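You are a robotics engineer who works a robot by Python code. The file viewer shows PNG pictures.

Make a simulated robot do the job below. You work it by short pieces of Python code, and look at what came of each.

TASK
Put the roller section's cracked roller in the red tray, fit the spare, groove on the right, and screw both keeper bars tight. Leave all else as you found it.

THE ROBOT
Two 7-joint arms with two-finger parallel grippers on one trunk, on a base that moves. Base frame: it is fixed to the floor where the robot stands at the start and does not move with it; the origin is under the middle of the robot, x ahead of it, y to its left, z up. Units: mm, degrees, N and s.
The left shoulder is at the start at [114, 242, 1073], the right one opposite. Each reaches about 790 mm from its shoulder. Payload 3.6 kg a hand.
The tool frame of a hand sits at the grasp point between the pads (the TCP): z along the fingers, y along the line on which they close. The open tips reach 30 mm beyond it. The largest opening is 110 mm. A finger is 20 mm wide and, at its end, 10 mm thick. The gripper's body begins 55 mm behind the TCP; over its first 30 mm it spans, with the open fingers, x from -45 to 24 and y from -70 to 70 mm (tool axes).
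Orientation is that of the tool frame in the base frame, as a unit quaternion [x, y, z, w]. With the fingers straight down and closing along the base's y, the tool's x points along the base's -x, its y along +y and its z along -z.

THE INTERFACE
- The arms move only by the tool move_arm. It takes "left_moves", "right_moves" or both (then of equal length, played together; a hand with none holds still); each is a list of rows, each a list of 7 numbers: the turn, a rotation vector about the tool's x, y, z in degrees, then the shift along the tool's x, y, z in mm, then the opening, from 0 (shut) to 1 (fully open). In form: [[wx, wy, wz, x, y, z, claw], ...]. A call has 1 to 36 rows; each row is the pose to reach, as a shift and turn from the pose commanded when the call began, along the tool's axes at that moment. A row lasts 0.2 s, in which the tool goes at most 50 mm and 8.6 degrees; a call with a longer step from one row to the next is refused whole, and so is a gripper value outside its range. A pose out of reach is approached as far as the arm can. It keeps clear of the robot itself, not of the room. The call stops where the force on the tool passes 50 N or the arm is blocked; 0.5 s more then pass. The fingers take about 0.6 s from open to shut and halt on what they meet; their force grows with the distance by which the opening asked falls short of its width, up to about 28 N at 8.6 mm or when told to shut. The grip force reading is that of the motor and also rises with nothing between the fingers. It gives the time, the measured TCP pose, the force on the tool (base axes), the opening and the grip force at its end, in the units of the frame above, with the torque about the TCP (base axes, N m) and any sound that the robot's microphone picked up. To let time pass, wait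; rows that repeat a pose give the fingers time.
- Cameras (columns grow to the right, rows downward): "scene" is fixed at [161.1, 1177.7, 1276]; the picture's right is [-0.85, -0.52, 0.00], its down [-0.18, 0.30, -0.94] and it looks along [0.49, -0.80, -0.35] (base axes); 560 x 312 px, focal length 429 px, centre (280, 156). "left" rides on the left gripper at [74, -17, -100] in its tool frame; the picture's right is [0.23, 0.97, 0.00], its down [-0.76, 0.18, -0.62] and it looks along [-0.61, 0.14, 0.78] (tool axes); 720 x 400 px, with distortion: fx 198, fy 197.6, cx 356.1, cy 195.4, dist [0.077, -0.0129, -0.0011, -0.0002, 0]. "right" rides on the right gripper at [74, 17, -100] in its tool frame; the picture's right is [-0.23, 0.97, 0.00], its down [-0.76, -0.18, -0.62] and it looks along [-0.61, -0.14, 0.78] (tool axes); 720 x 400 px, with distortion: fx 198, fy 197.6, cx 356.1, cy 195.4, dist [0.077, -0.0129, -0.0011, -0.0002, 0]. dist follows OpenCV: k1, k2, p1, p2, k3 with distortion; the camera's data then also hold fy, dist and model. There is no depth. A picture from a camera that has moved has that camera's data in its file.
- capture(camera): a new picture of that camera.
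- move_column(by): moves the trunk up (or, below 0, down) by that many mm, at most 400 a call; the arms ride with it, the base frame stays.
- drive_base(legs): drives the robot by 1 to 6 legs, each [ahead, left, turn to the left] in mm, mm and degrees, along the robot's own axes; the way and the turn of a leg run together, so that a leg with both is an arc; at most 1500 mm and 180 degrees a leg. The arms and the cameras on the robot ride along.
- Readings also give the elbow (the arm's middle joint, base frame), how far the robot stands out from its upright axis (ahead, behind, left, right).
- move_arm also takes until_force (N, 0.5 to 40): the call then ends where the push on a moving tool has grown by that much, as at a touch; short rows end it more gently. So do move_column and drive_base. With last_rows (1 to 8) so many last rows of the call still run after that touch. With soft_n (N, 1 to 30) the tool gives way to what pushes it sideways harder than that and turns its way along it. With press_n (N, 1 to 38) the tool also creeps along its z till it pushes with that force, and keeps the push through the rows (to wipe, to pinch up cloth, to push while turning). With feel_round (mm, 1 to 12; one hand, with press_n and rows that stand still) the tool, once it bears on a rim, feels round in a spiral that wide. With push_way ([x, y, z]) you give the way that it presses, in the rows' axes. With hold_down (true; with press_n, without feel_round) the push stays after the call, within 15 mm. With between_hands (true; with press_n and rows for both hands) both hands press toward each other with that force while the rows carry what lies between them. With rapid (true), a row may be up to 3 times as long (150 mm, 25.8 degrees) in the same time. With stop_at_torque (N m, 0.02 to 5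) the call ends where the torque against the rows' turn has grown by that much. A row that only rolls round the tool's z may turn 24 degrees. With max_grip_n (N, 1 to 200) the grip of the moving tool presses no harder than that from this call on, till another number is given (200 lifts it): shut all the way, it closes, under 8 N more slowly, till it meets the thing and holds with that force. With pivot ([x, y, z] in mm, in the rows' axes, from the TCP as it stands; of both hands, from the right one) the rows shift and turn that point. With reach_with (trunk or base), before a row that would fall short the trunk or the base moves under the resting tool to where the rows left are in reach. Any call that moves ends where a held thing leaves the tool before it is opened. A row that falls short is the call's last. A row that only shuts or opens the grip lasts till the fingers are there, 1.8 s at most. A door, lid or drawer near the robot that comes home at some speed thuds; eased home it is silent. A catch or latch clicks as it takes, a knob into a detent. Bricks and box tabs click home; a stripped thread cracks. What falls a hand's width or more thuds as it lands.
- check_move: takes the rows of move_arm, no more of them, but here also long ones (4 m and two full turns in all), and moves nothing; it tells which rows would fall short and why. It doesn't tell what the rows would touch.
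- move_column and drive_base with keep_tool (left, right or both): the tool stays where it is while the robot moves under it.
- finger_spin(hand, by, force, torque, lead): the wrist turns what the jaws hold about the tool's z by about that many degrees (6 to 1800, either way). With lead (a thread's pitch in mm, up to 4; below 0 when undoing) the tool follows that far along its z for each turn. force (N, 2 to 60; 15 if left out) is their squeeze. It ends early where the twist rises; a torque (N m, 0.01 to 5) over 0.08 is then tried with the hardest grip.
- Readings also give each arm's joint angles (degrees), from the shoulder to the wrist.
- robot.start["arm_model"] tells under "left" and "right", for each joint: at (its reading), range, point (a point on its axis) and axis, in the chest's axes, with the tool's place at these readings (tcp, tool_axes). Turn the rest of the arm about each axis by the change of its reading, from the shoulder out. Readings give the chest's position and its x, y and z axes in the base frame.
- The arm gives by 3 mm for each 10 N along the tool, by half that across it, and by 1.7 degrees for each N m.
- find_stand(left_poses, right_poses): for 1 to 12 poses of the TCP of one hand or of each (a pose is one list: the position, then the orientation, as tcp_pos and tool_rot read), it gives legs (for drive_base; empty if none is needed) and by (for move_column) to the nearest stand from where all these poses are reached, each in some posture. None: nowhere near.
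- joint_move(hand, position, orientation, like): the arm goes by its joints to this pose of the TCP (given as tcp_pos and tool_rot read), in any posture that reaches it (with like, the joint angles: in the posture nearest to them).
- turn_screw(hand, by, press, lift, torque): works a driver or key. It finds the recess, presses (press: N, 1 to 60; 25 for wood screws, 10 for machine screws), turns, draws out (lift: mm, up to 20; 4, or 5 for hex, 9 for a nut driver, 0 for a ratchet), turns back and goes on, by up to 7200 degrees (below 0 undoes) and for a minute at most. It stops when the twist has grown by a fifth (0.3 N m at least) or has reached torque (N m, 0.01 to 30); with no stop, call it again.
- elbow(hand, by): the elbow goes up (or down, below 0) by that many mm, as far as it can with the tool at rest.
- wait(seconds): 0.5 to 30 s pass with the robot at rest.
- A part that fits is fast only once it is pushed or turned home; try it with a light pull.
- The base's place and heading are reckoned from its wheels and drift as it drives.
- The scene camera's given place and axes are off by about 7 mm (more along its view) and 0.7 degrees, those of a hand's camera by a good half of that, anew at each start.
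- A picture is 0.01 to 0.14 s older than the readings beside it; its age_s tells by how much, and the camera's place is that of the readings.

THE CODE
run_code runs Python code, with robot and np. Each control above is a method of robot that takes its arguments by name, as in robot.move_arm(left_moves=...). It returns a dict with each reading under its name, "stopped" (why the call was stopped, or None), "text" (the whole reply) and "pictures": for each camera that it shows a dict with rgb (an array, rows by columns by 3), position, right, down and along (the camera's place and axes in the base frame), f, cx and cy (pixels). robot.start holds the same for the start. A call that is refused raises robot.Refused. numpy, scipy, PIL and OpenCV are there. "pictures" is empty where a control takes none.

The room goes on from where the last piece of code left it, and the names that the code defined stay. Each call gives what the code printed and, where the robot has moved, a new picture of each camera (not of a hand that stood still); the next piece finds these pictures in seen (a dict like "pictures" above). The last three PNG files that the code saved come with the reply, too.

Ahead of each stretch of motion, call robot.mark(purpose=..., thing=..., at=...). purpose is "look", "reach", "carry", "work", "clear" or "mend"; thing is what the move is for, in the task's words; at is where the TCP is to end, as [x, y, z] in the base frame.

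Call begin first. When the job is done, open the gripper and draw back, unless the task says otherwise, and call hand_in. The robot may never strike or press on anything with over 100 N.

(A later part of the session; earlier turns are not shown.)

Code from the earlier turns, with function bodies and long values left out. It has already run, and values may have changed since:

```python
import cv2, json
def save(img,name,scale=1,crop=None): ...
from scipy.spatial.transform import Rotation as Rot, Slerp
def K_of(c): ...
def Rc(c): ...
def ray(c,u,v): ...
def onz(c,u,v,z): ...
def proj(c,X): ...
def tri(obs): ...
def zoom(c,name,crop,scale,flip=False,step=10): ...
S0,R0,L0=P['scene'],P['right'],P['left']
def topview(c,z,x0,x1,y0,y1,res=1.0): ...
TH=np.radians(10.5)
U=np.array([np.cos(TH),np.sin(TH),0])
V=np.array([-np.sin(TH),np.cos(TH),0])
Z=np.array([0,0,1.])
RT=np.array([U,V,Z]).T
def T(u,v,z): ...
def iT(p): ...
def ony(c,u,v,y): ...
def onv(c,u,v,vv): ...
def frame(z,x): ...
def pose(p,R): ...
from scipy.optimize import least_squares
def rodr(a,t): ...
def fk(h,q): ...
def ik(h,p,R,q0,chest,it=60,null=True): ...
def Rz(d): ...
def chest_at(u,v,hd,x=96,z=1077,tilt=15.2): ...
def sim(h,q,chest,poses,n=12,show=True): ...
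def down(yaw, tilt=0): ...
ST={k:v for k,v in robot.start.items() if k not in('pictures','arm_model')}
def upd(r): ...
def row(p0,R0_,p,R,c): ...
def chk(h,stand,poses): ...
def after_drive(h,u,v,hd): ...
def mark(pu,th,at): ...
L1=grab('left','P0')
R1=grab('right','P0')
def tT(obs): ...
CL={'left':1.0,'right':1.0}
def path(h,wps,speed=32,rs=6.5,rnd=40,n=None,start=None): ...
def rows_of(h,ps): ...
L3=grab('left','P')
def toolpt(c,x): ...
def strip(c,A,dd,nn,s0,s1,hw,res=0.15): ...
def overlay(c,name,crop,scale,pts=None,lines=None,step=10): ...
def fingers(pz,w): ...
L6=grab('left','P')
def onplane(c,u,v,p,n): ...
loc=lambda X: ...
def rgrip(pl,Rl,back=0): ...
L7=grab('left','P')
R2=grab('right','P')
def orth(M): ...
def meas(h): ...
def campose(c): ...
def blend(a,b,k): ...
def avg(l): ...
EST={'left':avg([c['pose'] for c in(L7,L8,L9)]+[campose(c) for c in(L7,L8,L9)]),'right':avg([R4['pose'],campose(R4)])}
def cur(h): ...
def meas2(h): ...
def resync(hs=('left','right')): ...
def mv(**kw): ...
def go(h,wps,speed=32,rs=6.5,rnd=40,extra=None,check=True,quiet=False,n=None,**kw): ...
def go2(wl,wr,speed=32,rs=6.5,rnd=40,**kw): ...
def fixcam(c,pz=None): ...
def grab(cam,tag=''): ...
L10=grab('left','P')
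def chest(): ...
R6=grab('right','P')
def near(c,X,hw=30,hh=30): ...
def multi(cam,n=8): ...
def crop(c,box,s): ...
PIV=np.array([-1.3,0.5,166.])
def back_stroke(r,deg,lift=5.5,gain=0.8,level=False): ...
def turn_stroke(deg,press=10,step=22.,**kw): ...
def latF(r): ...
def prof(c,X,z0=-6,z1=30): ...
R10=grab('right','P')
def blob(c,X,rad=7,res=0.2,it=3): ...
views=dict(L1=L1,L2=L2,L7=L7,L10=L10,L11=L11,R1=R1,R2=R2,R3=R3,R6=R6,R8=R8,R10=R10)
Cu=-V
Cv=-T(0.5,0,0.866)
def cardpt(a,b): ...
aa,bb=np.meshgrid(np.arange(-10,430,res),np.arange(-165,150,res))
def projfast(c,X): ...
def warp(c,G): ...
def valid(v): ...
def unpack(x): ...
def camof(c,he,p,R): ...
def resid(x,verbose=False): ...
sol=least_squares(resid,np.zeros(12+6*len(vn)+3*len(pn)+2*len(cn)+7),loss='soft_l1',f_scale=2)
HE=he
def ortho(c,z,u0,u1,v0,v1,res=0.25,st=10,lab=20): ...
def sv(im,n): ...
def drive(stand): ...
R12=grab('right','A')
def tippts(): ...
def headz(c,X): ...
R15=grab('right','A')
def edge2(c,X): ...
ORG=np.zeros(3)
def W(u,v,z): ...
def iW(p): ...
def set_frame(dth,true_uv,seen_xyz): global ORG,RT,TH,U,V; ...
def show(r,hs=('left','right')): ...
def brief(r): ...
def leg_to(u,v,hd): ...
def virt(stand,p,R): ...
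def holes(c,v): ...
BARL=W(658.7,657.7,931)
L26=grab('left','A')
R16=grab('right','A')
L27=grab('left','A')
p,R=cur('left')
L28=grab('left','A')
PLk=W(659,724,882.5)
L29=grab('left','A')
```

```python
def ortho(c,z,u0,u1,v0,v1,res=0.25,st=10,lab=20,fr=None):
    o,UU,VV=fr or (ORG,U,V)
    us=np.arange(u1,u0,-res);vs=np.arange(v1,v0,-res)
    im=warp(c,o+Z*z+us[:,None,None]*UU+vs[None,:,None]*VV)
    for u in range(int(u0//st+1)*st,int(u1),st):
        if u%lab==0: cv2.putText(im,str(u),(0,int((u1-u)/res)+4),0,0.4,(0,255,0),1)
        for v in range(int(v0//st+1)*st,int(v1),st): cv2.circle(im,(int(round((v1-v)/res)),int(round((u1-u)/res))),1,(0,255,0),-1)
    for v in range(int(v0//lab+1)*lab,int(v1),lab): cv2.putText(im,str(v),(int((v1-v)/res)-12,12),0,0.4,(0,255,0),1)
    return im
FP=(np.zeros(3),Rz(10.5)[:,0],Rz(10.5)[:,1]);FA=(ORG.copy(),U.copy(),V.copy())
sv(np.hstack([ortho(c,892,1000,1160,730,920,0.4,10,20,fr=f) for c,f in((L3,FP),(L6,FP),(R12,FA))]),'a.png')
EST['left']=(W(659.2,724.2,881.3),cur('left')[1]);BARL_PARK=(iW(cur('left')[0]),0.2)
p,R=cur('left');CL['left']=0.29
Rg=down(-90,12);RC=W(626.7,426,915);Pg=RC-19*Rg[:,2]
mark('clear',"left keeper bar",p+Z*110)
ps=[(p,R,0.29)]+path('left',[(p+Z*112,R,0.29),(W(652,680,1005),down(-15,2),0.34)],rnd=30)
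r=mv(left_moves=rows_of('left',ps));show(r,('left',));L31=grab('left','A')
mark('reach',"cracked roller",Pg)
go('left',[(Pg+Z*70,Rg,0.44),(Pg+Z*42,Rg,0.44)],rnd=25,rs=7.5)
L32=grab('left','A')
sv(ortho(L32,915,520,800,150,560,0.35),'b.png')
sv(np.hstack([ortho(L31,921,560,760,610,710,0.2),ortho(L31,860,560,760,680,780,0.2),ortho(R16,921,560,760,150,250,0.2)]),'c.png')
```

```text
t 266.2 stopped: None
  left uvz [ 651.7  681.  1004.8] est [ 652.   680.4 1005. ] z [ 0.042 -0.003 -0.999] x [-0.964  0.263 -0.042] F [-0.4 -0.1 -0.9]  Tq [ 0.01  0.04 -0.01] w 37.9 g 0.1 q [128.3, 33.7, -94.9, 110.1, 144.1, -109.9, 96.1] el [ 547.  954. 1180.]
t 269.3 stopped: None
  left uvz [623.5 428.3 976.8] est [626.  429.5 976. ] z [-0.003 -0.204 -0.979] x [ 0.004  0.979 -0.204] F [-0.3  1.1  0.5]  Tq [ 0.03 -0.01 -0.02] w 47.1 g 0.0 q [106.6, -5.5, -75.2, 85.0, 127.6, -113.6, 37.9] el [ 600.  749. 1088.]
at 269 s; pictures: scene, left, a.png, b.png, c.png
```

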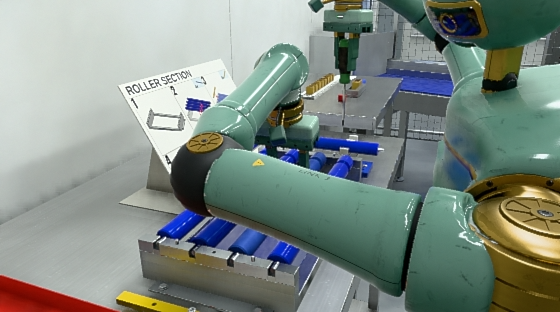

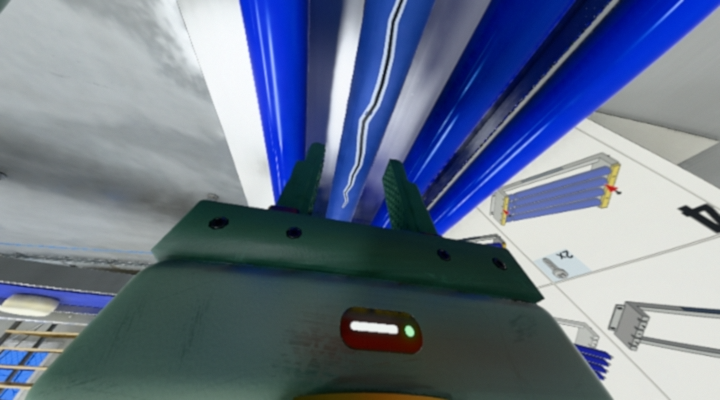

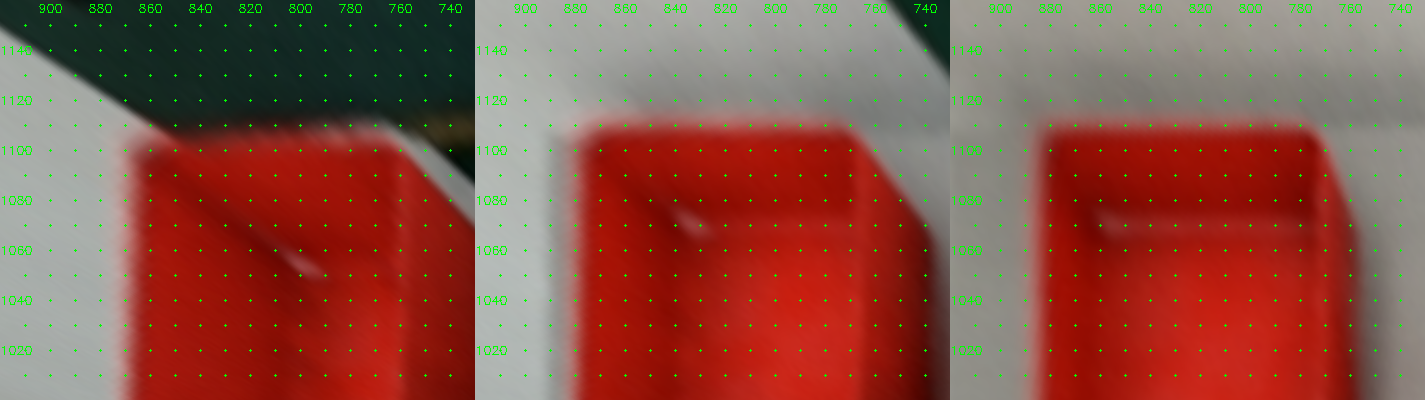

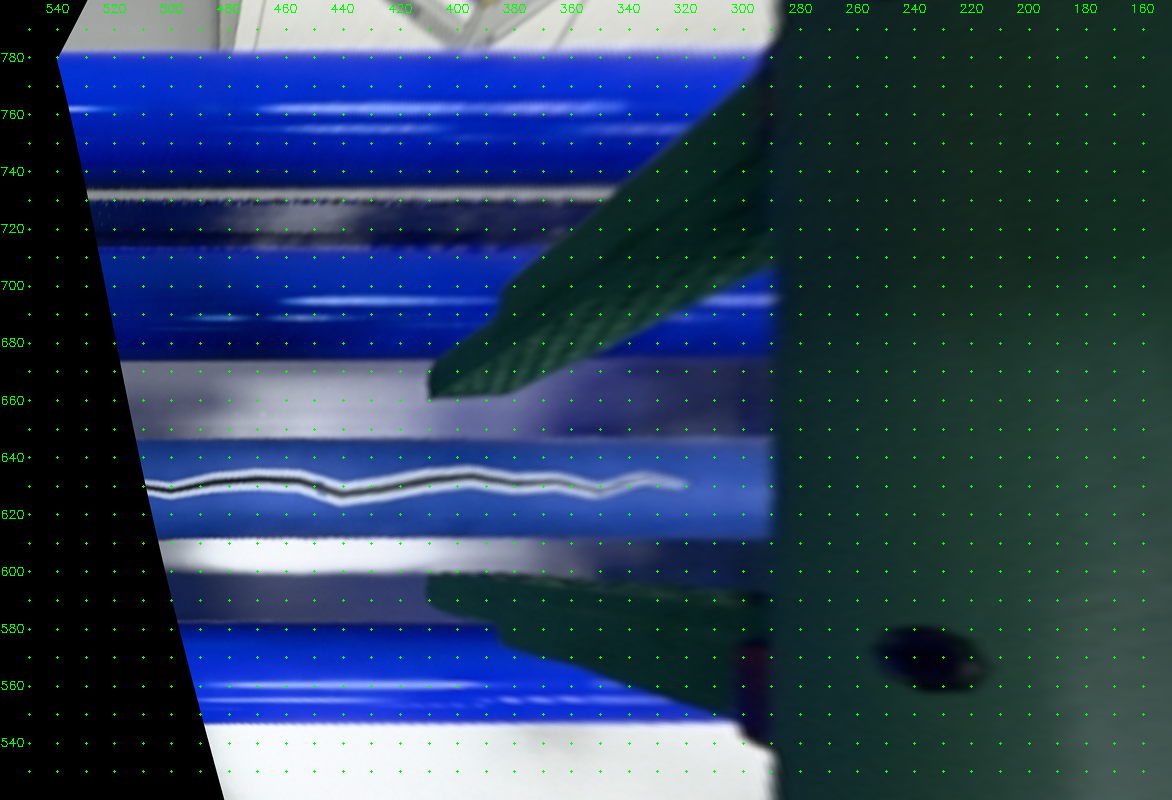

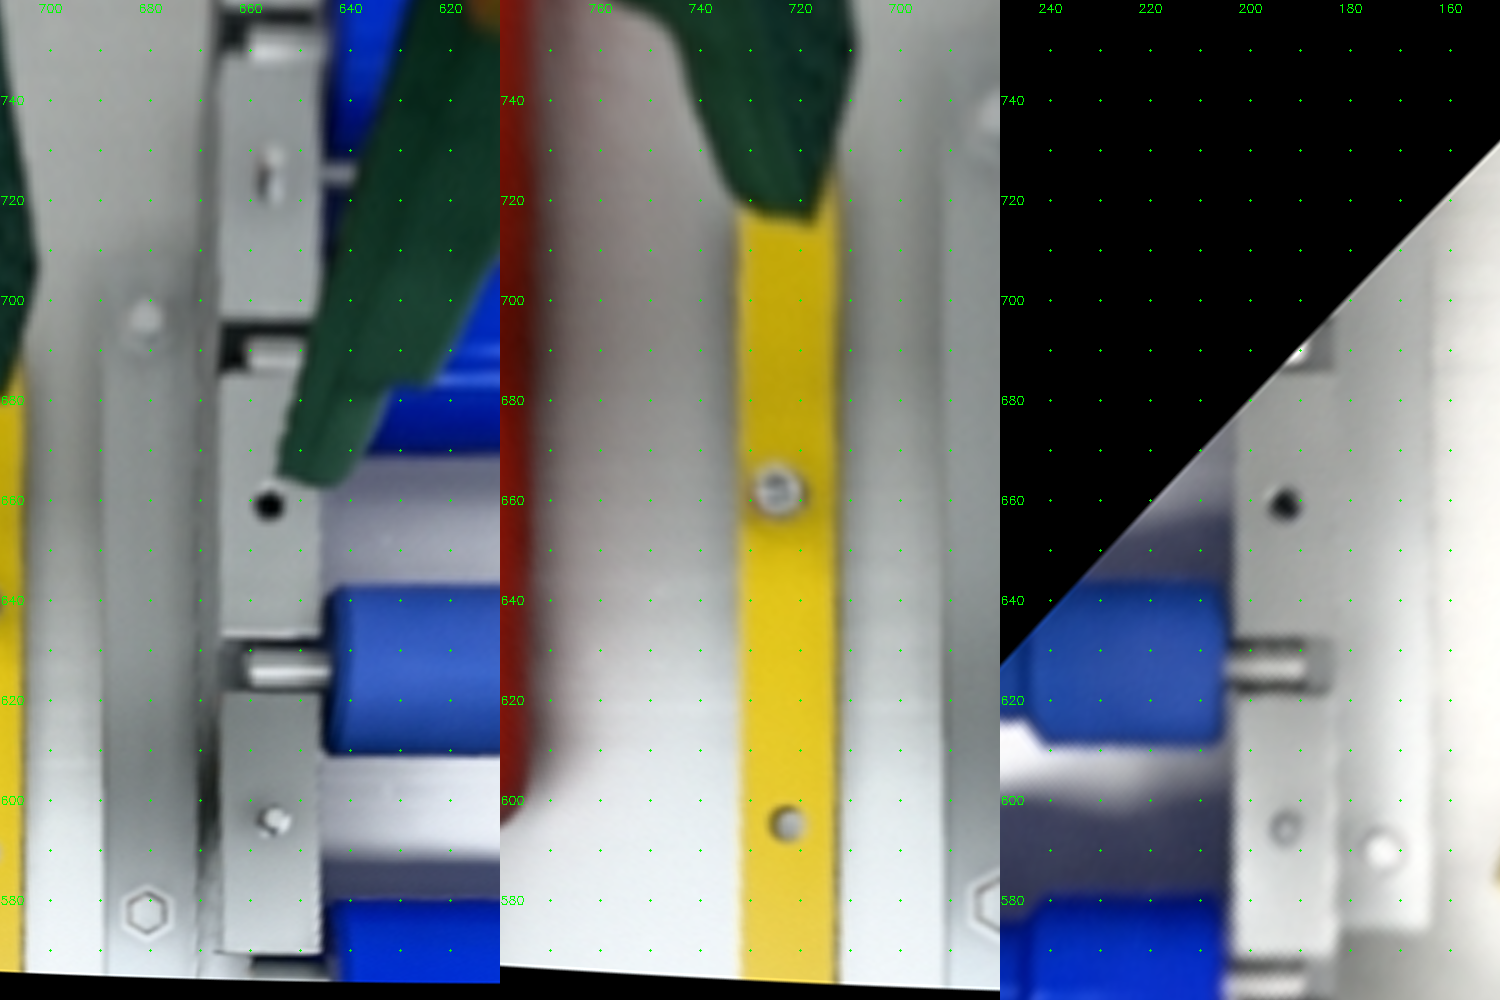

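```python
def mv(**kw):
    r=robot.move_arm(**kw);upd(r)
    special=r['stopped'] is not None or any(k in kw for k in('press_n','soft_n','reach_with'))
    for h in('left','right'):
        p,R=EST[h];rows=kw.get(h+'_moves')
        if rows:
            w=np.array(rows[-1],float);p=p+R@w[3:6];R=R@Rot.from_rotvec(np.radians(w[:3])).as_matrix();CL[h]=float(w[6])
        m=meas2(h)
        if rows and not special and 'pivot' not in kw: print('   ',h,'meas-pred',iT(m[0]-p).round(1),iT(np.degrees(Rot.from_matrix(m[1]@R.T).as_rotvec())).round(2))
        far=np.linalg.norm(m[0]-p)>2.5
        EST[h]=m if (rows and special) or far else blend((p,R),m,0.5 if rows else 0.3)
    return r
resync(('left',));print(iW(cur('left')[0]))
go('left',[(Pg+Z*25,Rg,0.42),(Pg,Rg,0.40)],speed=14,rnd=5)
L33=grab('left','A')
go('left',[(Pg,Rg,0.0)],n=1,extra=[0])
ROLL_POSE=cur('left');L34=grab('left','A')
mark('carry',"cracked roller",W(850,829,890))
p,R=cur('left')
r=go('left',[(p+Z*30,R)],speed=5,until_force=14)
L35=grab('left','A');R17=grab('right','A')
```

```text
[624.364 428.563 977.049]
    left meas-pred [ 0.9  1.7 -0.8] [-0.05 -0.12  0.16]
t 270.8 stopped: None
  left uvz [627.8 431.8 932.7] est [627.1 430.8 933.2] z [ 0.001 -0.209 -0.978] x [-0.001  0.978 -0.209] F [-0.3 -0.   0.8]  Tq [ 0.   -0.05  0.  ] w 43.7 g 0.1 q [101.1, -4.3, -77.4, 87.2, 120.5, -110.3, 36.4] el [ 600.  752. 1061.]
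    left meas-pred [ 0.9 -1.1 -2.2] [-0.07 -0.14  0.2 ]
t 271.6 stopped: None
  left uvz [627.7 429.3 930.7] est [627.6 428.9 931.3] z [ 0.004 -0.209 -0.978] x [-0.002  0.978 -0.209] F [0.5 0.3 0.2]  Tq [0.26 0.   0.07] w 34.2 g 28.5 q [101.0, -4.6, -77.5, 86.9, 120.4, -110.2, 36.3] el [ 602.  751. 1055.]
    left meas-pred [-0.8  1.4  1.5] [ 0.13  0.01 -0.02]
t 273.5 stopped: None
  left uvz [627.4 429.7 962.9] est [627.3 429.6 962.1] z [ 0.002 -0.206 -0.978] x [-0.003  0.978 -0.206] F [ 0.4  0.1 -2.5]  Tq [0.07 0.02 0.02] w 34.2 g 28.3 q [105.2, -4.9, -76.3, 85.8, 125.2, -111.9, 37.2] el [ 600.  750. 1080.]
at 274 s; pictures: scene, left
```

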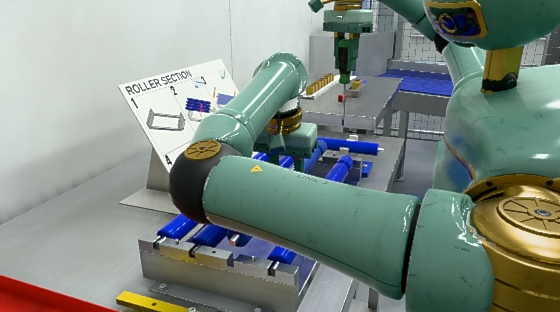

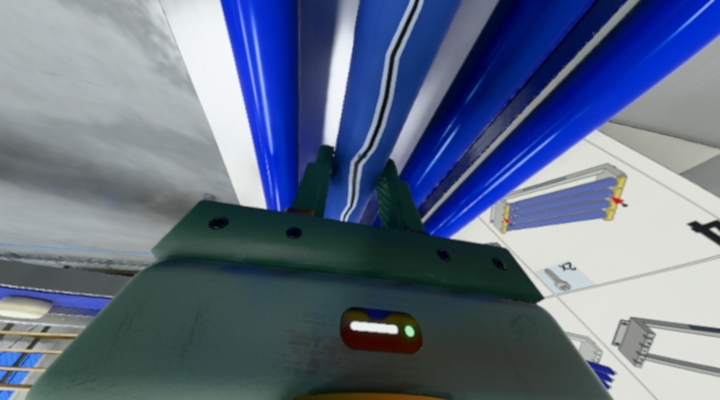

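```python
rc_l=ROLL_POSE[1].T@(RC-ROLL_POSE[0]);print(rc_l)
def rollpose(u,v,z,yaw,tilt=12): R=down(yaw,tilt);return W(u,v,z)-R@rc_l,R
wps=[rollpose(627,440,980,-90),rollpose(660,660,985,-66),rollpose(780,810,980,-15),rollpose(852,829,965,0),rollpose(852,829,925,0)]
ax_l=ROLL_POSE[1].T@V
for p,R,c in path('left',wps)[::2]: print(iW(p+R@(rc_l-236*ax_l)).round(0),iW(p+R@(rc_l+236*ax_l)).round(0))
go('left',wps,speed=30,rs=5.5,rnd=45)
L36=grab('left','A');S7=grab('scene')
sv(ortho(L36,887,560,1160,720,940,0.6),'a.png')
```

```text
[ 0.585 -0.987 16.586]
[626. 196. 960.] [627. 668. 961.]
[651. 246. 981.] [615. 717. 981.]
[688. 312. 982.] [597. 775. 983.]
[725. 382. 984.] [579. 831. 984.]
[768. 450. 984.] [564. 876. 985.]
[841. 518. 983.] [548. 888. 984.]
[908. 592. 982.] [541. 888. 983.]
[967. 675. 981.] [543. 882. 981.]
[1022.  757.  977.] [562. 865. 977.]
[1082.  825.  962.] [610. 830. 963.]
[1088.  828.  925.] [616. 830. 925.]
    left meas-pred [0.7 0.2 0.5] [ 0.06 -0.05 -0.04]
t 278.7 stopped: None
  left uvz [848.9 830.2 941.9] est [849.5 830.1 941.6] z [ 0.21   0.001 -0.978] x [-0.978  0.001 -0.21 ] F [ 0.1  0.2 -3.1]  Tq [-0.03  0.05  0.  ] w 34.2 g 28.4 q [106.4, 36.7, -81.7, 71.5, 115.7, -107.9, 68.7] el [ 557.  967. 1085.]
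at 279 s; pictures: scene, left, a.png
```

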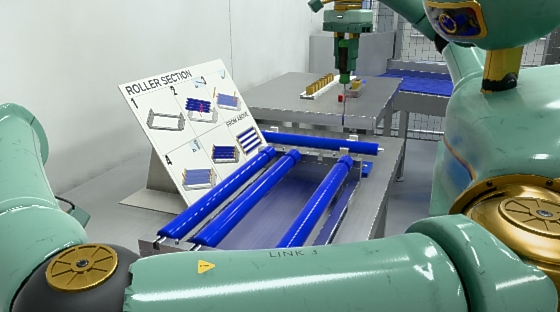

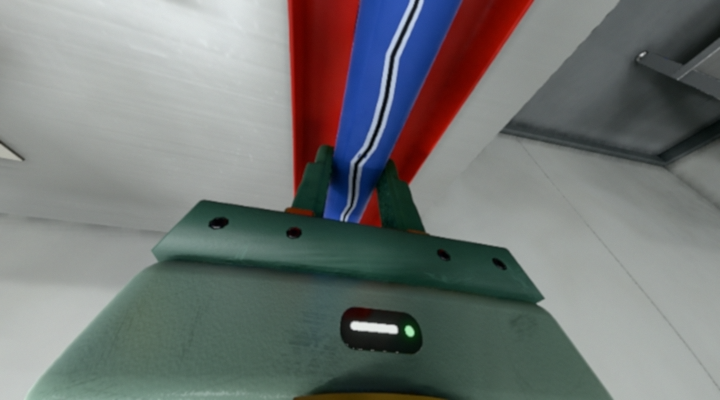

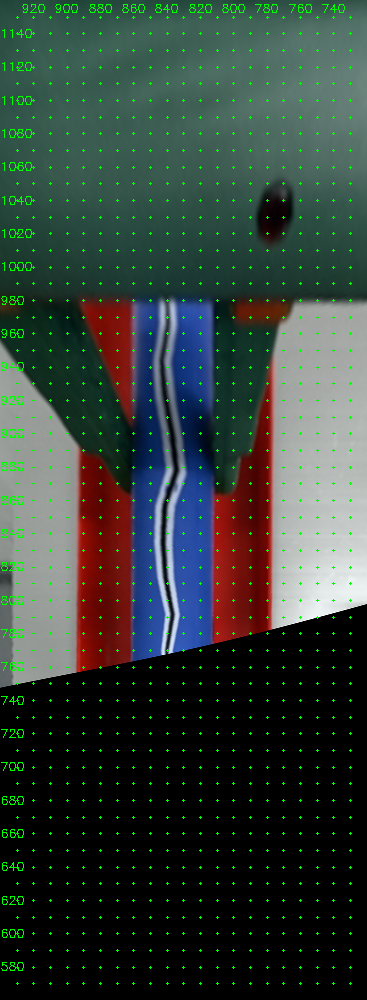

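```python
go('left',[rollpose(854,834,905,0),rollpose(854,834,884,0)],speed=16,rnd=8)
r=go('left',[rollpose(854,834,864,0)],speed=3,until_force=4)
L37=grab('left','A')
```

```text
left meas-pred [ 0.6  0.2 -0.7] [ 0.04 -0.09 -0.13]
t 279.8 stopped: None
  left uvz [851.1 835.9 899. ] est [851.4 835.1 900. ] z [ 0.21   0.001 -0.978] x [-0.978  0.001 -0.21 ] F [-0.3  0.2 -3.6]  Tq [-0.   -0.01  0.  ] w 34.2 g 28.3 q [101.6, 37.3, -81.4, 71.6, 110.6, -102.7, 65.8] el [ 556.  969. 1063.]
t 281.7 stopped: stopped in row 7 (left hand): the force on the tool changed by as much as was asked; the commanded pose now lies on the row's line, as far along as the tool got
  left uvz [851.6 834.1 887.9] est [852.  834.2 888.5] z [ 0.21  -0.001 -0.978] x [-0.978  0.003 -0.21 ] F [-0.  -0.1 -0.3]  Tq [0.   0.24 0.07] w 34.2 g 27.8 q [100.4, 37.3, -81.4, 71.7, 109.3, -101.4, 65.3] el [ 556.  973. 1055.]
at 282 s; pictures: scene, left
```

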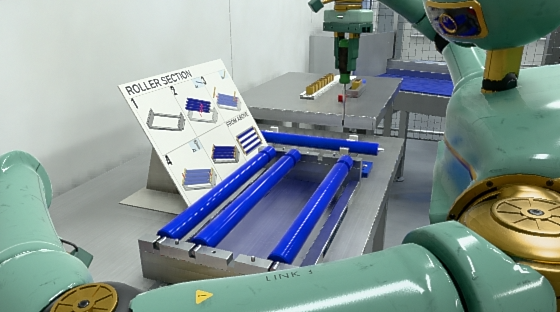

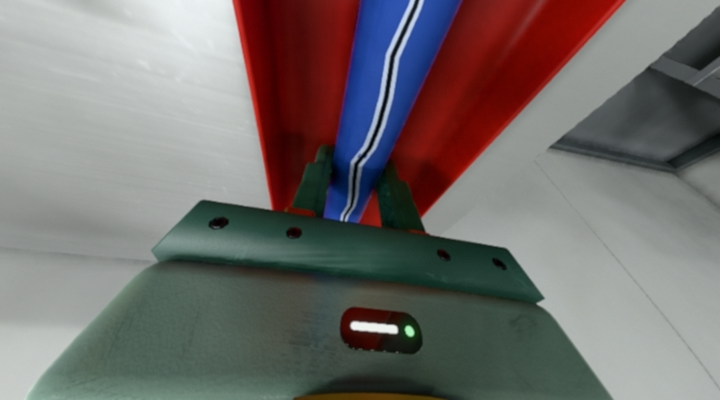

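```python
def tW(obs):
    X,e=tri(obs);return iW(X).round(1),e
print('red cube',tW([(S0,342,97.5),(R16,561,241),(R1,154,296),(R10,125,264)]))
print('table2 corner',tW([(S0,375,117),(R1,151,197),(R10,109,175)]))
print('weights',tW([(S0,310,88),(R16,652,228)]))
print('spare far posts',tW([(S0,274,127),(R16,588,52)]))
p,R=cur('left');CL['left']=0.46
C=(172,95,0)
SP=W(738.5,-2.3,882);Rs=down(0,12)
pl,Rl=virt(C,SP+T(-4,0,115),Rs);print(iW(pl))
mark('clear',"cracked roller",W(810,740,1000))
ps=[(p,R,0.46)]+path('left',[(p+Z*105,R,0.46),(W(810,740,1000),R,0.5)],rnd=40)
r=mv(left_moves=rows_of('left',ps));show(r,('left',));L38=grab('left','A')
sv(np.hstack([ortho(c,882,470,1050,-130,120,0.6,10,20,fr=f) for c,f in((L7,FP),(L1,FP),(R16,FA),(R15,FA))]),'a.png')
```

```text
red cube (array([ 735.2, -467.8,  910.1]), [5.0, 2.2, 6.0, 6.2])
table2 corner (array([ 559.8, -182.5,  914.8]), [4.0, 28.4, 24.7])
weights (array([ 877.8, -515. ,  922.4]), [0.4, 0.4])
spare far posts (array([851.8, -46.6, 895.1]), [5.9, 5.9])
[740.349 468.099 997.   ]
    left meas-pred [ 0.8  0.2 -0.3] [0.04 0.   0.04]
t 284.2 stopped: None
  left uvz [810.1 740.1 999.8] est [810.4 740.1 999.9] z [ 0.21  -0.001 -0.978] x [-0.978  0.003 -0.21 ] F [-0.1 -0.2 -1. ]  Tq [ 0.02  0.02 -0.01] w 53.6 g 0.1 q [115.0, 30.9, -84.6, 80.7, 125.5, -114.9, 87.6] el [ 570.  942. 1122.]
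at 284 s; pictures: scene, left, a.png
```

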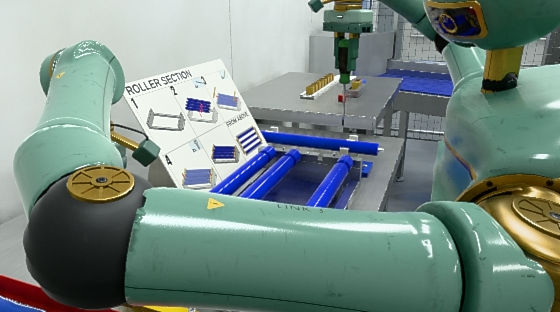

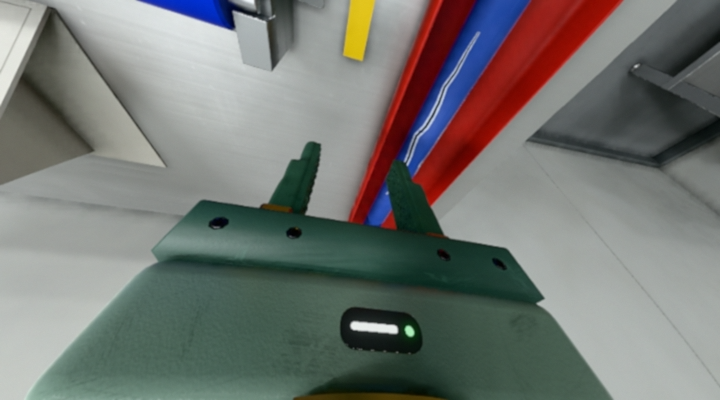

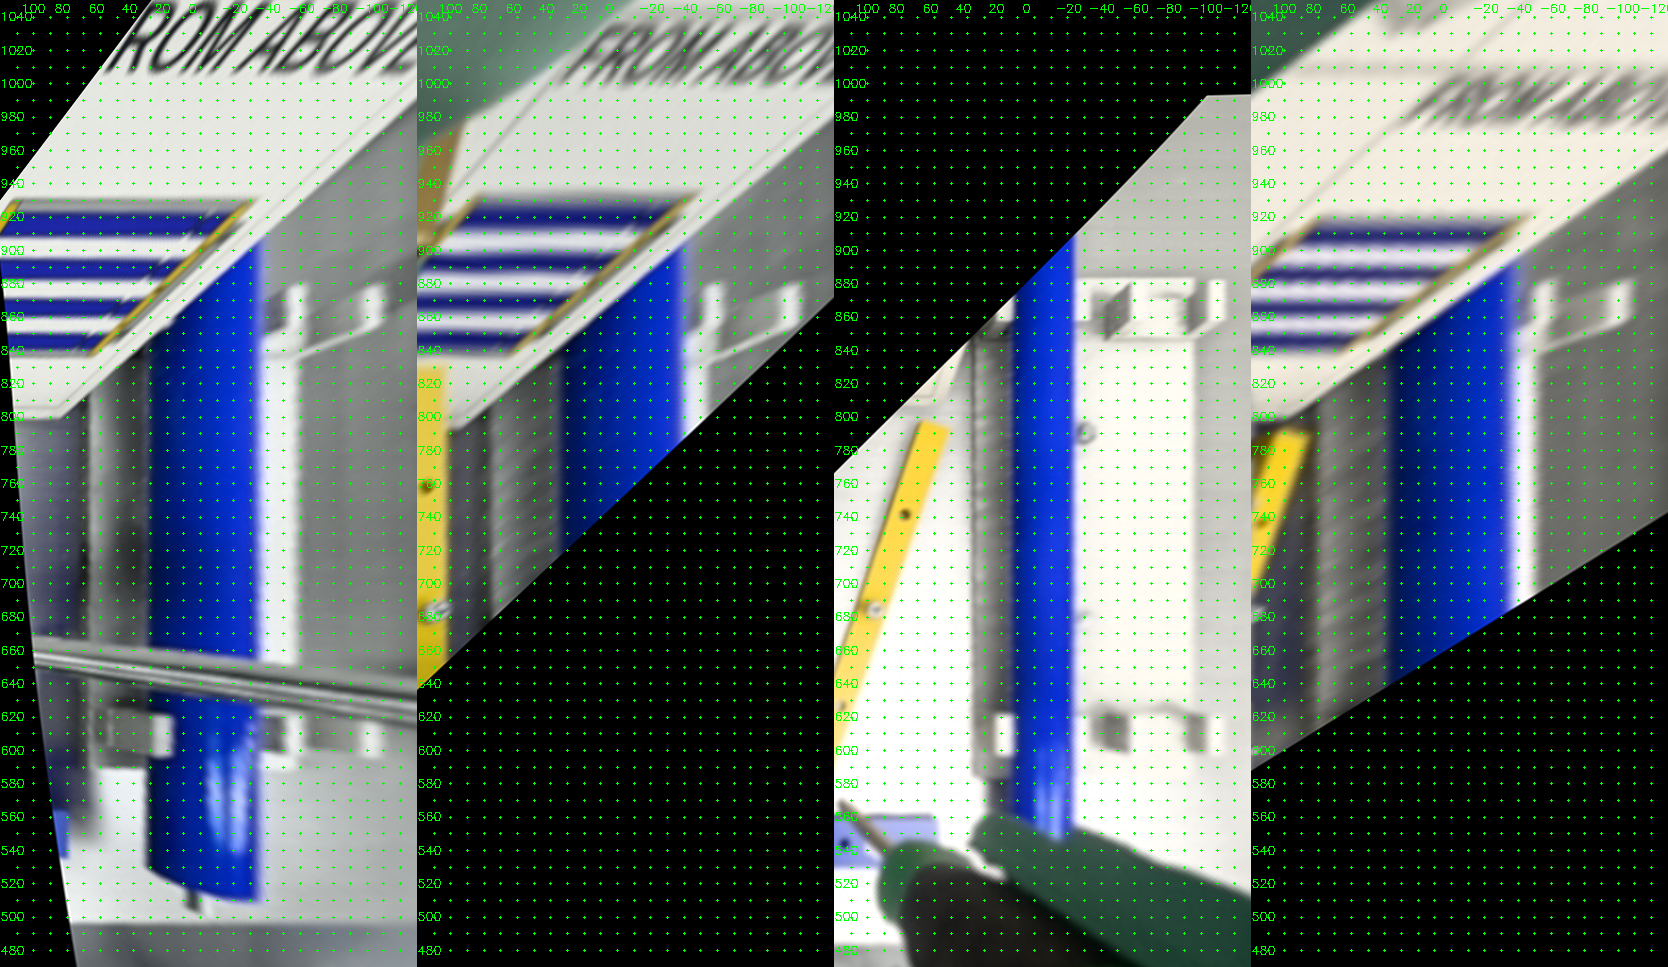

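```python
def drive(stand):
    r=robot.drive_base(legs=[leg_to(stand[0],stand[1],stand[2]+np.degrees(TH))]);upd(r);b1=ST['robot x, y, heading']
    resync();show(r);print(b1,iW([b1[0],b1[1],0]),r['stands out']);return r
mark('reach',"spare roller",SP+Z*18)
go('left',[(pl+Z*5,Rl,0.5)])
L39=grab('left','A')
r=drive(C)
L40=grab('left','C');R18=grab('right','C')
sv(ortho(L40,882,470,1050,-130,330,0.6,10,20),'a.png')
sv(ortho(L39,921,500,850,150,700,0.4,10,20),'b.png')
```

```text
left meas-pred [-0.3 -0.5  0.2] [-0.    0.    0.02]
t 286.5 stopped: None
  left uvz [ 739.7  467.9 1001.2] est [ 740.2  467.9 1002.1] z [ 0.208  0.001 -0.978] x [-0.978  0.001 -0.208] F [ 0.1 -0.5 -0.1]  Tq [ 0.01 -0.01  0.  ] w 53.6 g 0.0 q [120.8, -8.4, -89.9, 62.8, 129.5, -111.2, 107.3] el [ 583.  733. 1157.]
t 290.1 stopped: None
  left uvz [ 736.9   -3.1 1002.7] est [ 736.8   -3.2 1003.1] z [ 0.209 -0.003 -0.978] x [-0.978  0.007 -0.209] F [-0.2 -0.1 -0.4]  Tq [ 0.01 -0.02  0.01] w 53.6 g 0.0 q [120.8, -8.2, -89.8, 63.0, 129.4, -111.1, 107.3] el [ 581.  262. 1155.]
  right uvz [ 585.9 -332.2 1147.2] est [ 585.7 -332.1 1147. ] z [-0.001  0.002 -1.   ] x [0.502 0.865 0.001] F [ 0.5  0.2 -1.4]  Tq [0.02 0.01 0.02] w 29.1 g 27.7 q [170.3, 68.7, -120.4, 97.8, -136.8, 163.1, -104.0] el [ 352. -432. 1193.]
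[149.1, 120.1, 9.9] [171.85   91.061   0.   ] [594.0, 319.0, 302.0, 594.0]
at 290 s; pictures: scene, right, left, a.png, b.png
```

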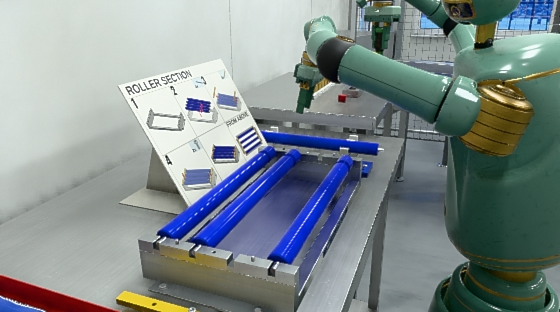

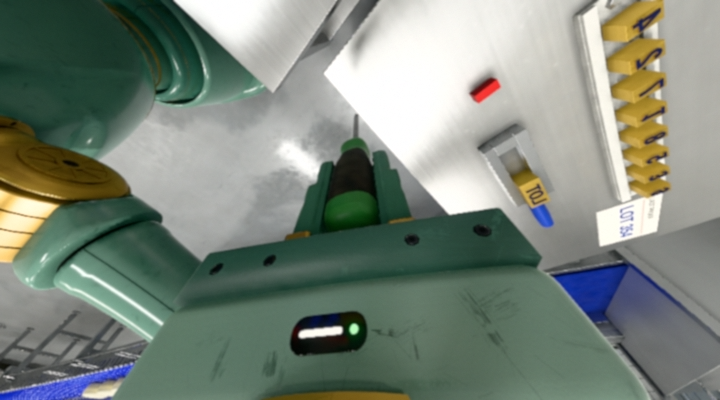

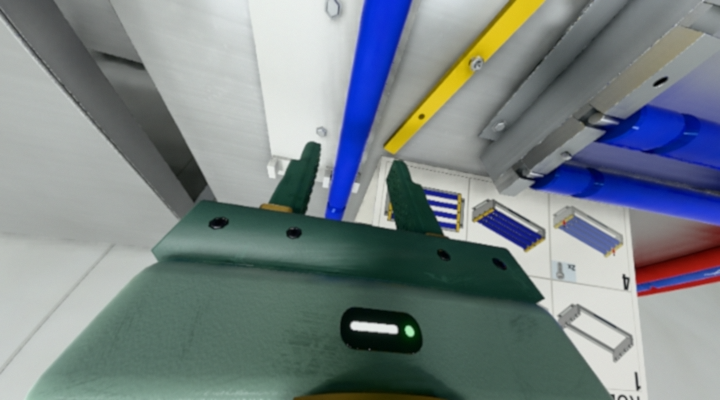

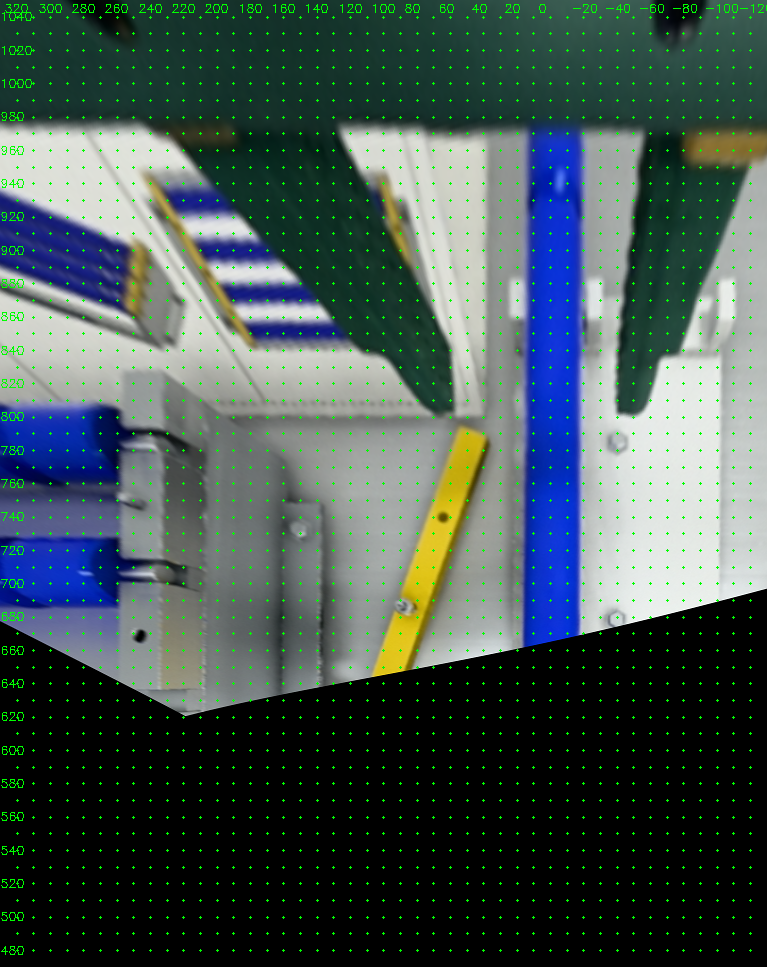

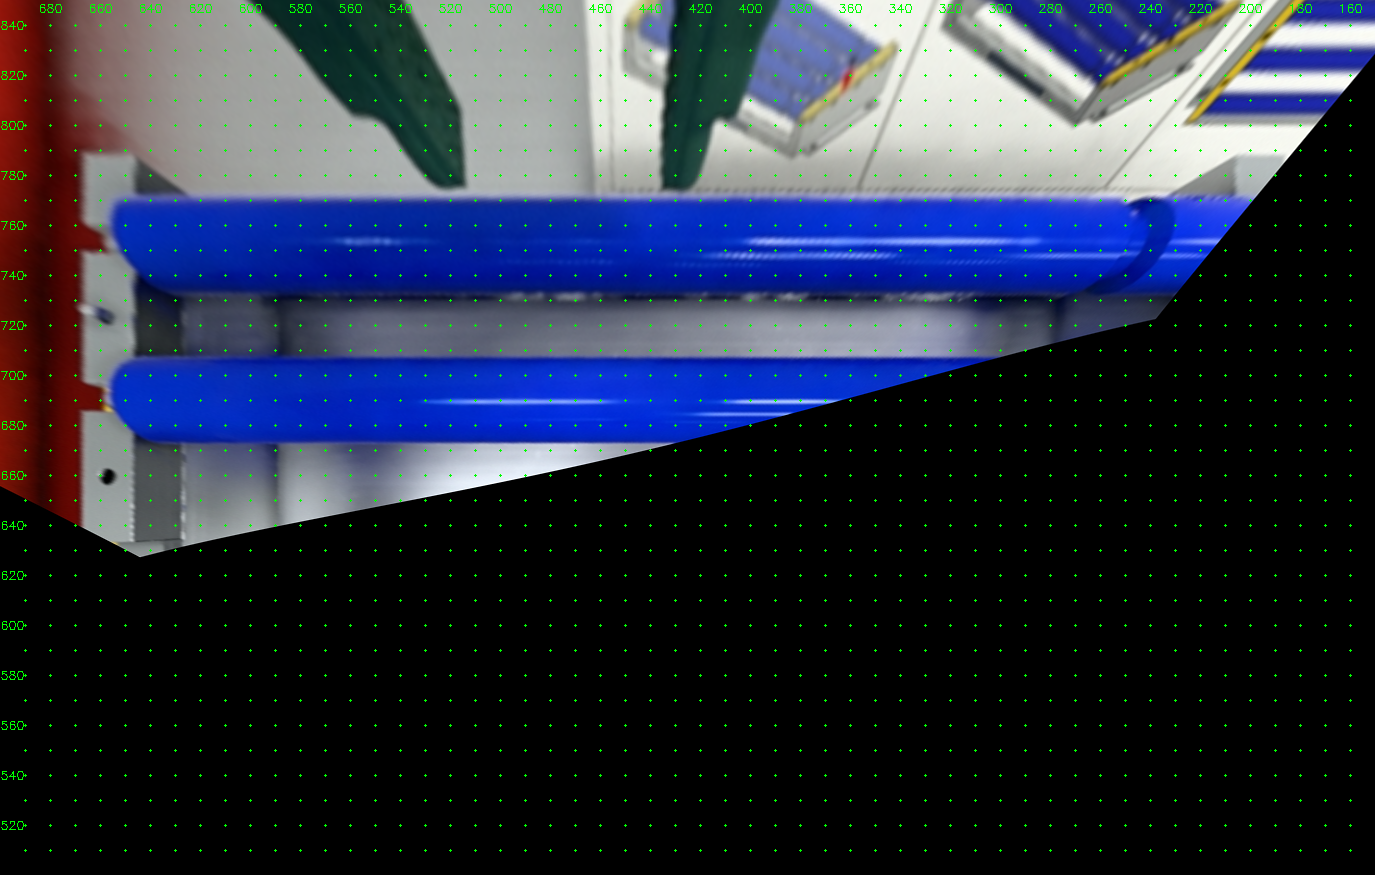

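```python
RT0=Rz(10.5)
he_,dp_,X_,C_,pl_,bh_=unpack(sol.x)
Cn0=np.cross(Cu,Cv)
def card_t(a,b):  # table coordinates of a card point
    return (cardpt(a,b)+np.multiply.outer(pl_[0]+pl_[1]*np.asarray(a)/100+pl_[2]*np.asarray(b)/100,Cn0))@RT0
GT=card_t(aa,bb)
def g_of(im): return cv2.GaussianBlur(cv2.cvtColor(im,cv2.COLOR_RGB2GRAY).astype('f4'),(0,0),3)
REF={k:warp(views[k],GT@RT0.T) for k in('L2','L7','L11','L10','R10')}
TPL={}
for k,im in REF.items():
    g=g_of(im);vv=valid(im)
    for y in range(50,540,55):
      for x in range(55,830,55):
        if (x,y) in TPL or vv[y-38:y+38,x-38:x+38].mean()<0.995 or (k=='L11' and y>470): continue
        tp=g[y-30:y+30,x-30:x+30];gy,gx=np.gradient(tp)
        if np.linalg.eigvalsh([[np.mean(gx*gx),np.mean(gx*gy)],[np.mean(gx*gy),np.mean(gy*gy)]])[0]>2.5: TPL[(x,y)]=tp
def card_obs(c,S=20):
    im=warp(c,ORG+GT@RT.T);g=g_of(im);vv=valid(im);out=[]
    for (x,y),tp in TPL.items():
        if vv[y-38:y+38,x-38:x+38].mean()<0.99: continue
        m=cv2.matchTemplate(g[y-30-S:y+30+S,x-30-S:x+30+S],tp,cv2.TM_CCOEFF_NORMED);i,j=np.unravel_index(m.argmax(),m.shape)
        if m.max()<0.93 or i in(0,2*S) or j in(0,2*S): continue
        di=0.5*(m[i-1,j]-m[i+1,j])/(m[i-1,j]-2*m[i,j]+m[i+1,j]);dj=0.5*(m[i,j-1]-m[i,j+1])/(m[i,j-1]-2*m[i,j]+m[i,j+1])
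        out.append((card_t(-10+x*.5,-165+y*.5),proj(c,W(*card_t(-10+(x+j+dj-S)*.5,-165+(y+i+di-S)*.5)))[0],0.5))
    return out
def blob_obs(c,pts,rad=6.5):
    out=[]
    for q in pts:
        b=blob(c,W(*q),rad=rad,it=5)
        if b: out.append((np.array(q,float),b[0],0.25));print('   blob',q,iW(b[2]).round(1))
    return out
def localize(c,obs,sxy=5,syaw=0.5):
    """correction (about the TCP) that brings the hand's believed pose to its true pose in the table frame"""
    Xs=np.array([W(*o[0]) for o in obs]);uv=np.array([o[1] for o in obs]);sg=np.array([o[2] for o in obs])[:,None];p,R=c['pose']
    def pz(x): return p+RT@x[:3],Rot.from_rotvec(RT@np.radians(x[3:])).as_matrix()@R
    def f(x): return np.r_[((np.array(projfast(camof(c,HE,*pz(x)),Xs)).T-uv)/sg).ravel(),x/[sxy,sxy,0.7,0.09,0.09,syaw]]
    s=least_squares(f,np.zeros(6),loss='soft_l1');sd=np.sqrt(np.diag(np.linalg.inv(s.jac.T@s.jac)))
    print('  n',len(obs),'corr',s.x.round(2),'sd',sd.round(2),'rms',(s.fun[:-6].reshape(-1,2)*sg).std().round(2));return s.x,pz(s.x)
THR=(658.7,194.2,921);THL=(658.7,657.7,921)
x,pz=localize(L40,card_obs(L40)+blob_obs(L40,[THR]))
sv(np.hstack([ortho(c,882,490,560,-35,30,0.2,10,10,fr=FP) for c in(R2,R1,R10,R6,L10)]),'a.png')
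sv(np.hstack([ortho(c,915,600,655,v0,v0+50,0.1,10,10,fr=f) for c,v0,f in((L31,625,FA),(L28,625,FA),(R16,175,FA))]),'b.png')
```

```text
blob (658.7, 194.2, 921) [663.6 196.2 921. ]
  n 18 corr [-3.56 -1.38 -0.14  0.   -0.    0.4 ] sd [0.3  0.45 0.44 0.06 0.07 0.06] rms 0.22
at 290 s; pictures: a.png, b.png
```

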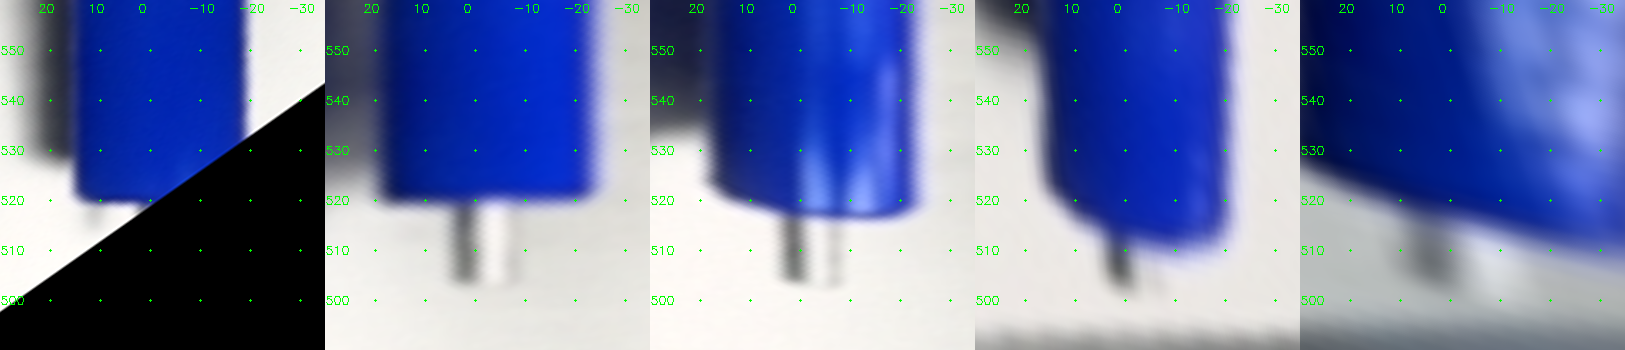

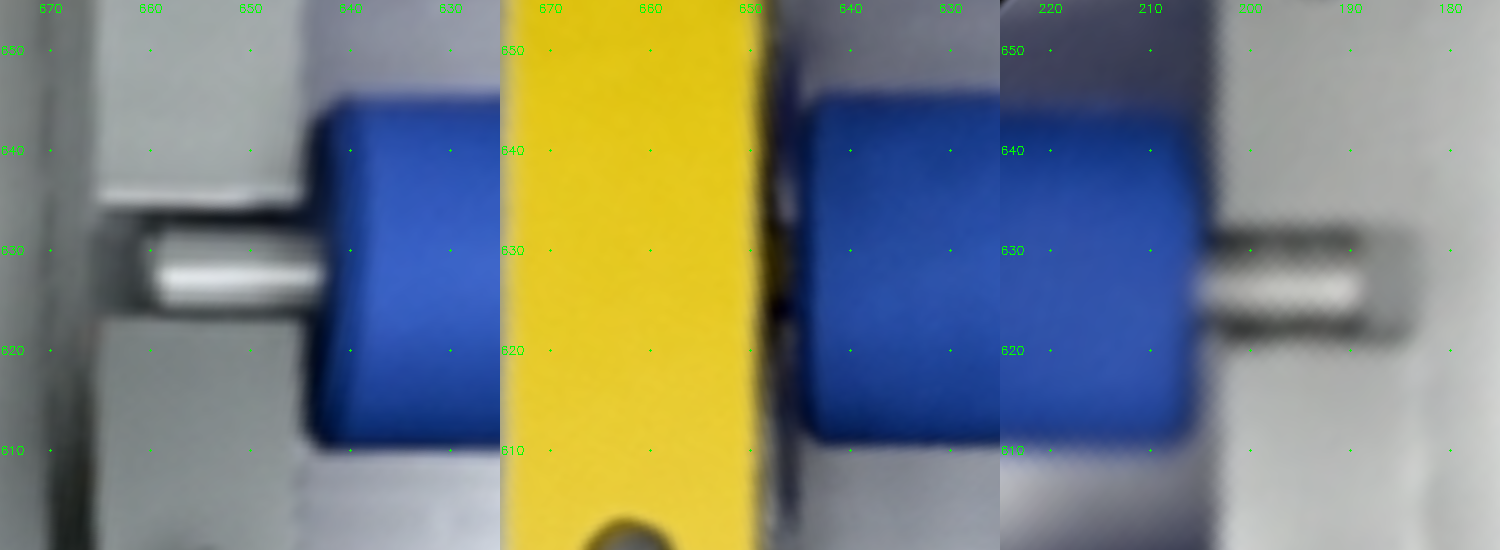

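```python
p=L40['pose'][0];set_frame(-x[5],(iW(p)+x[:3])[:2],p)
SP=W(739.7,-2.3,882);Rs=down(0,12);Ps=SP-17*Rs[:,2]
mark('reach',"spare roller",Ps)
go('left',[(Ps+Z*50,Rs,0.48),(Ps,Rs,0.42)],speed=20,rnd=10)
L41=grab('left','C')
x,pz=localize(L41,card_obs(L41)+blob_obs(L41,[THR]),1,0.12)
sv(ortho(L41,882,600,900,-130,130,0.3,10,20),'a.png')
```

```text
TH 9.802740286894199 ORG [-1.502  7.042  0.   ]
    left meas-pred [ 0.1 -2.   0.4] [-0.05  0.11  0.28]
t 292.5 stopped: None
  left uvz [735.8  -3.9 898.8] est [736.2  -3.3 898.8] z [ 0.206  0.001 -0.979] x [-0.979 -0.004 -0.206] F [0.5 0.2 0.1]  Tq [ 0.03  0.   -0.01] w 46.5 g 0.1 q [109.8, -7.1, -94.4, 67.4, 116.0, -101.1, 106.3] el [ 588.  264. 1095.]
  n 6 corr [-0.66  0.28 -0.19 -0.01  0.    0.05] sd [0.89 0.87 0.48 0.07 0.08 0.1 ] rms 0.32
at 293 s; pictures: scene, left, a.png
```

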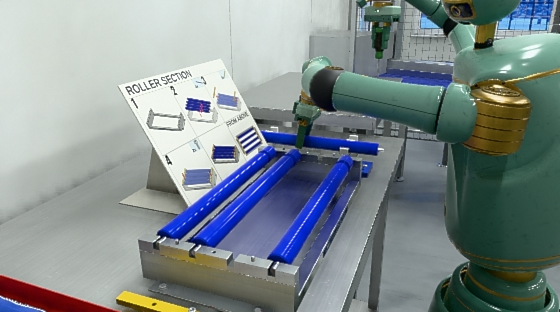

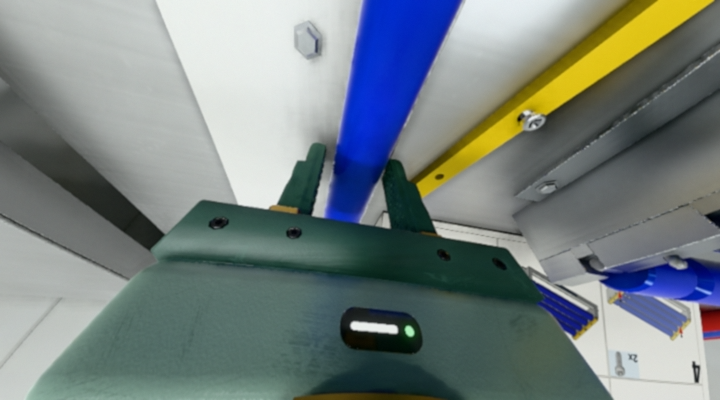

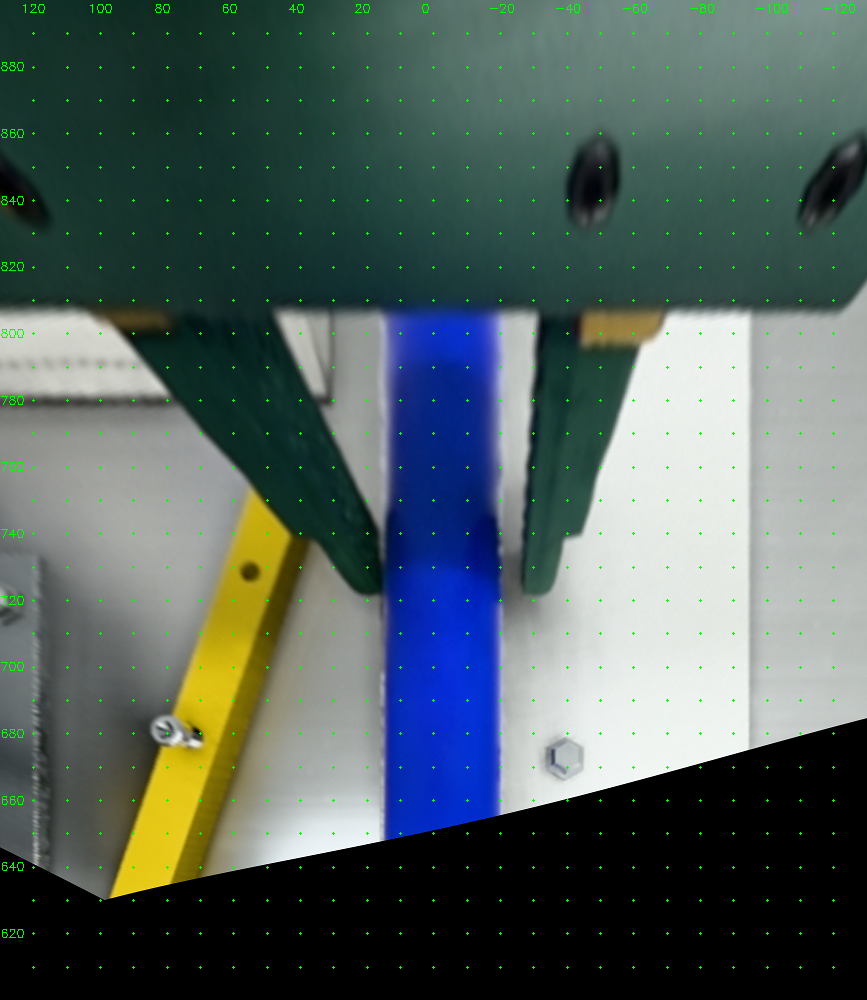

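```python
EST['left']=pz
go('left',[(Ps+T(0,-0.3,0),Rs,0.0)],n=1,extra=[0])
L42=grab('left','C');x,pz=localize(L42,card_obs(L42),1,0.12)
SP_POSE=pz;rc_l=pz[1].T@(SP-pz[0]);ax_l=pz[1].T@(-U);print(rc_l,ax_l)
mark('carry',"spare roller",W(626.7,429,932))
p,R=cur('left')
go('left',[(p+Z*60,R)],speed=16)
L43=grab('left','C');S8=grab('scene')
```

```text
left meas-pred [ 1.1 -1.1 -0.4] [0.08 0.13 0.02]
t 293.5 stopped: None
  left uvz [737.2  -2.9 898.4] est [736.7  -3.2 898.4] z [ 0.208  0.002 -0.978] x [-0.978  0.    -0.208] F [-0.3 -1.5  0.2]  Tq [ 0.01 -0.01  0.19] w 34.1 g 27.5 q [109.7, -7.1, -94.4, 67.1, 115.9, -101.2, 105.9] el [ 588.  264. 1095.]
  n 6 corr [-0.08  0.09  0.03  0.02 -0.01 -0.01] sd [0.75 0.82 0.47 0.07 0.08 0.09] rms 0.35
[ 0.39   0.763 16.745] [ 0.978 -0.    -0.207]
    left meas-pred [-0.2  0.7 -0.3] [ 0.1  -0.02 -0.38]
t 295.0 stopped: None
  left uvz [735.7  -2.3 958.5] est [736.6  -2.8 958.3] z [ 0.208  0.001 -0.978] x [-0.978  0.008 -0.208] F [ 0.5 -0.7 -2.5]  Tq [0.   0.02 0.  ] w 34.1 g 28.4 q [116.0, -7.4, -91.5, 65.4, 123.7, -107.0, 106.3] el [ 585.  263. 1131.]
at 295 s; pictures: scene, left
```

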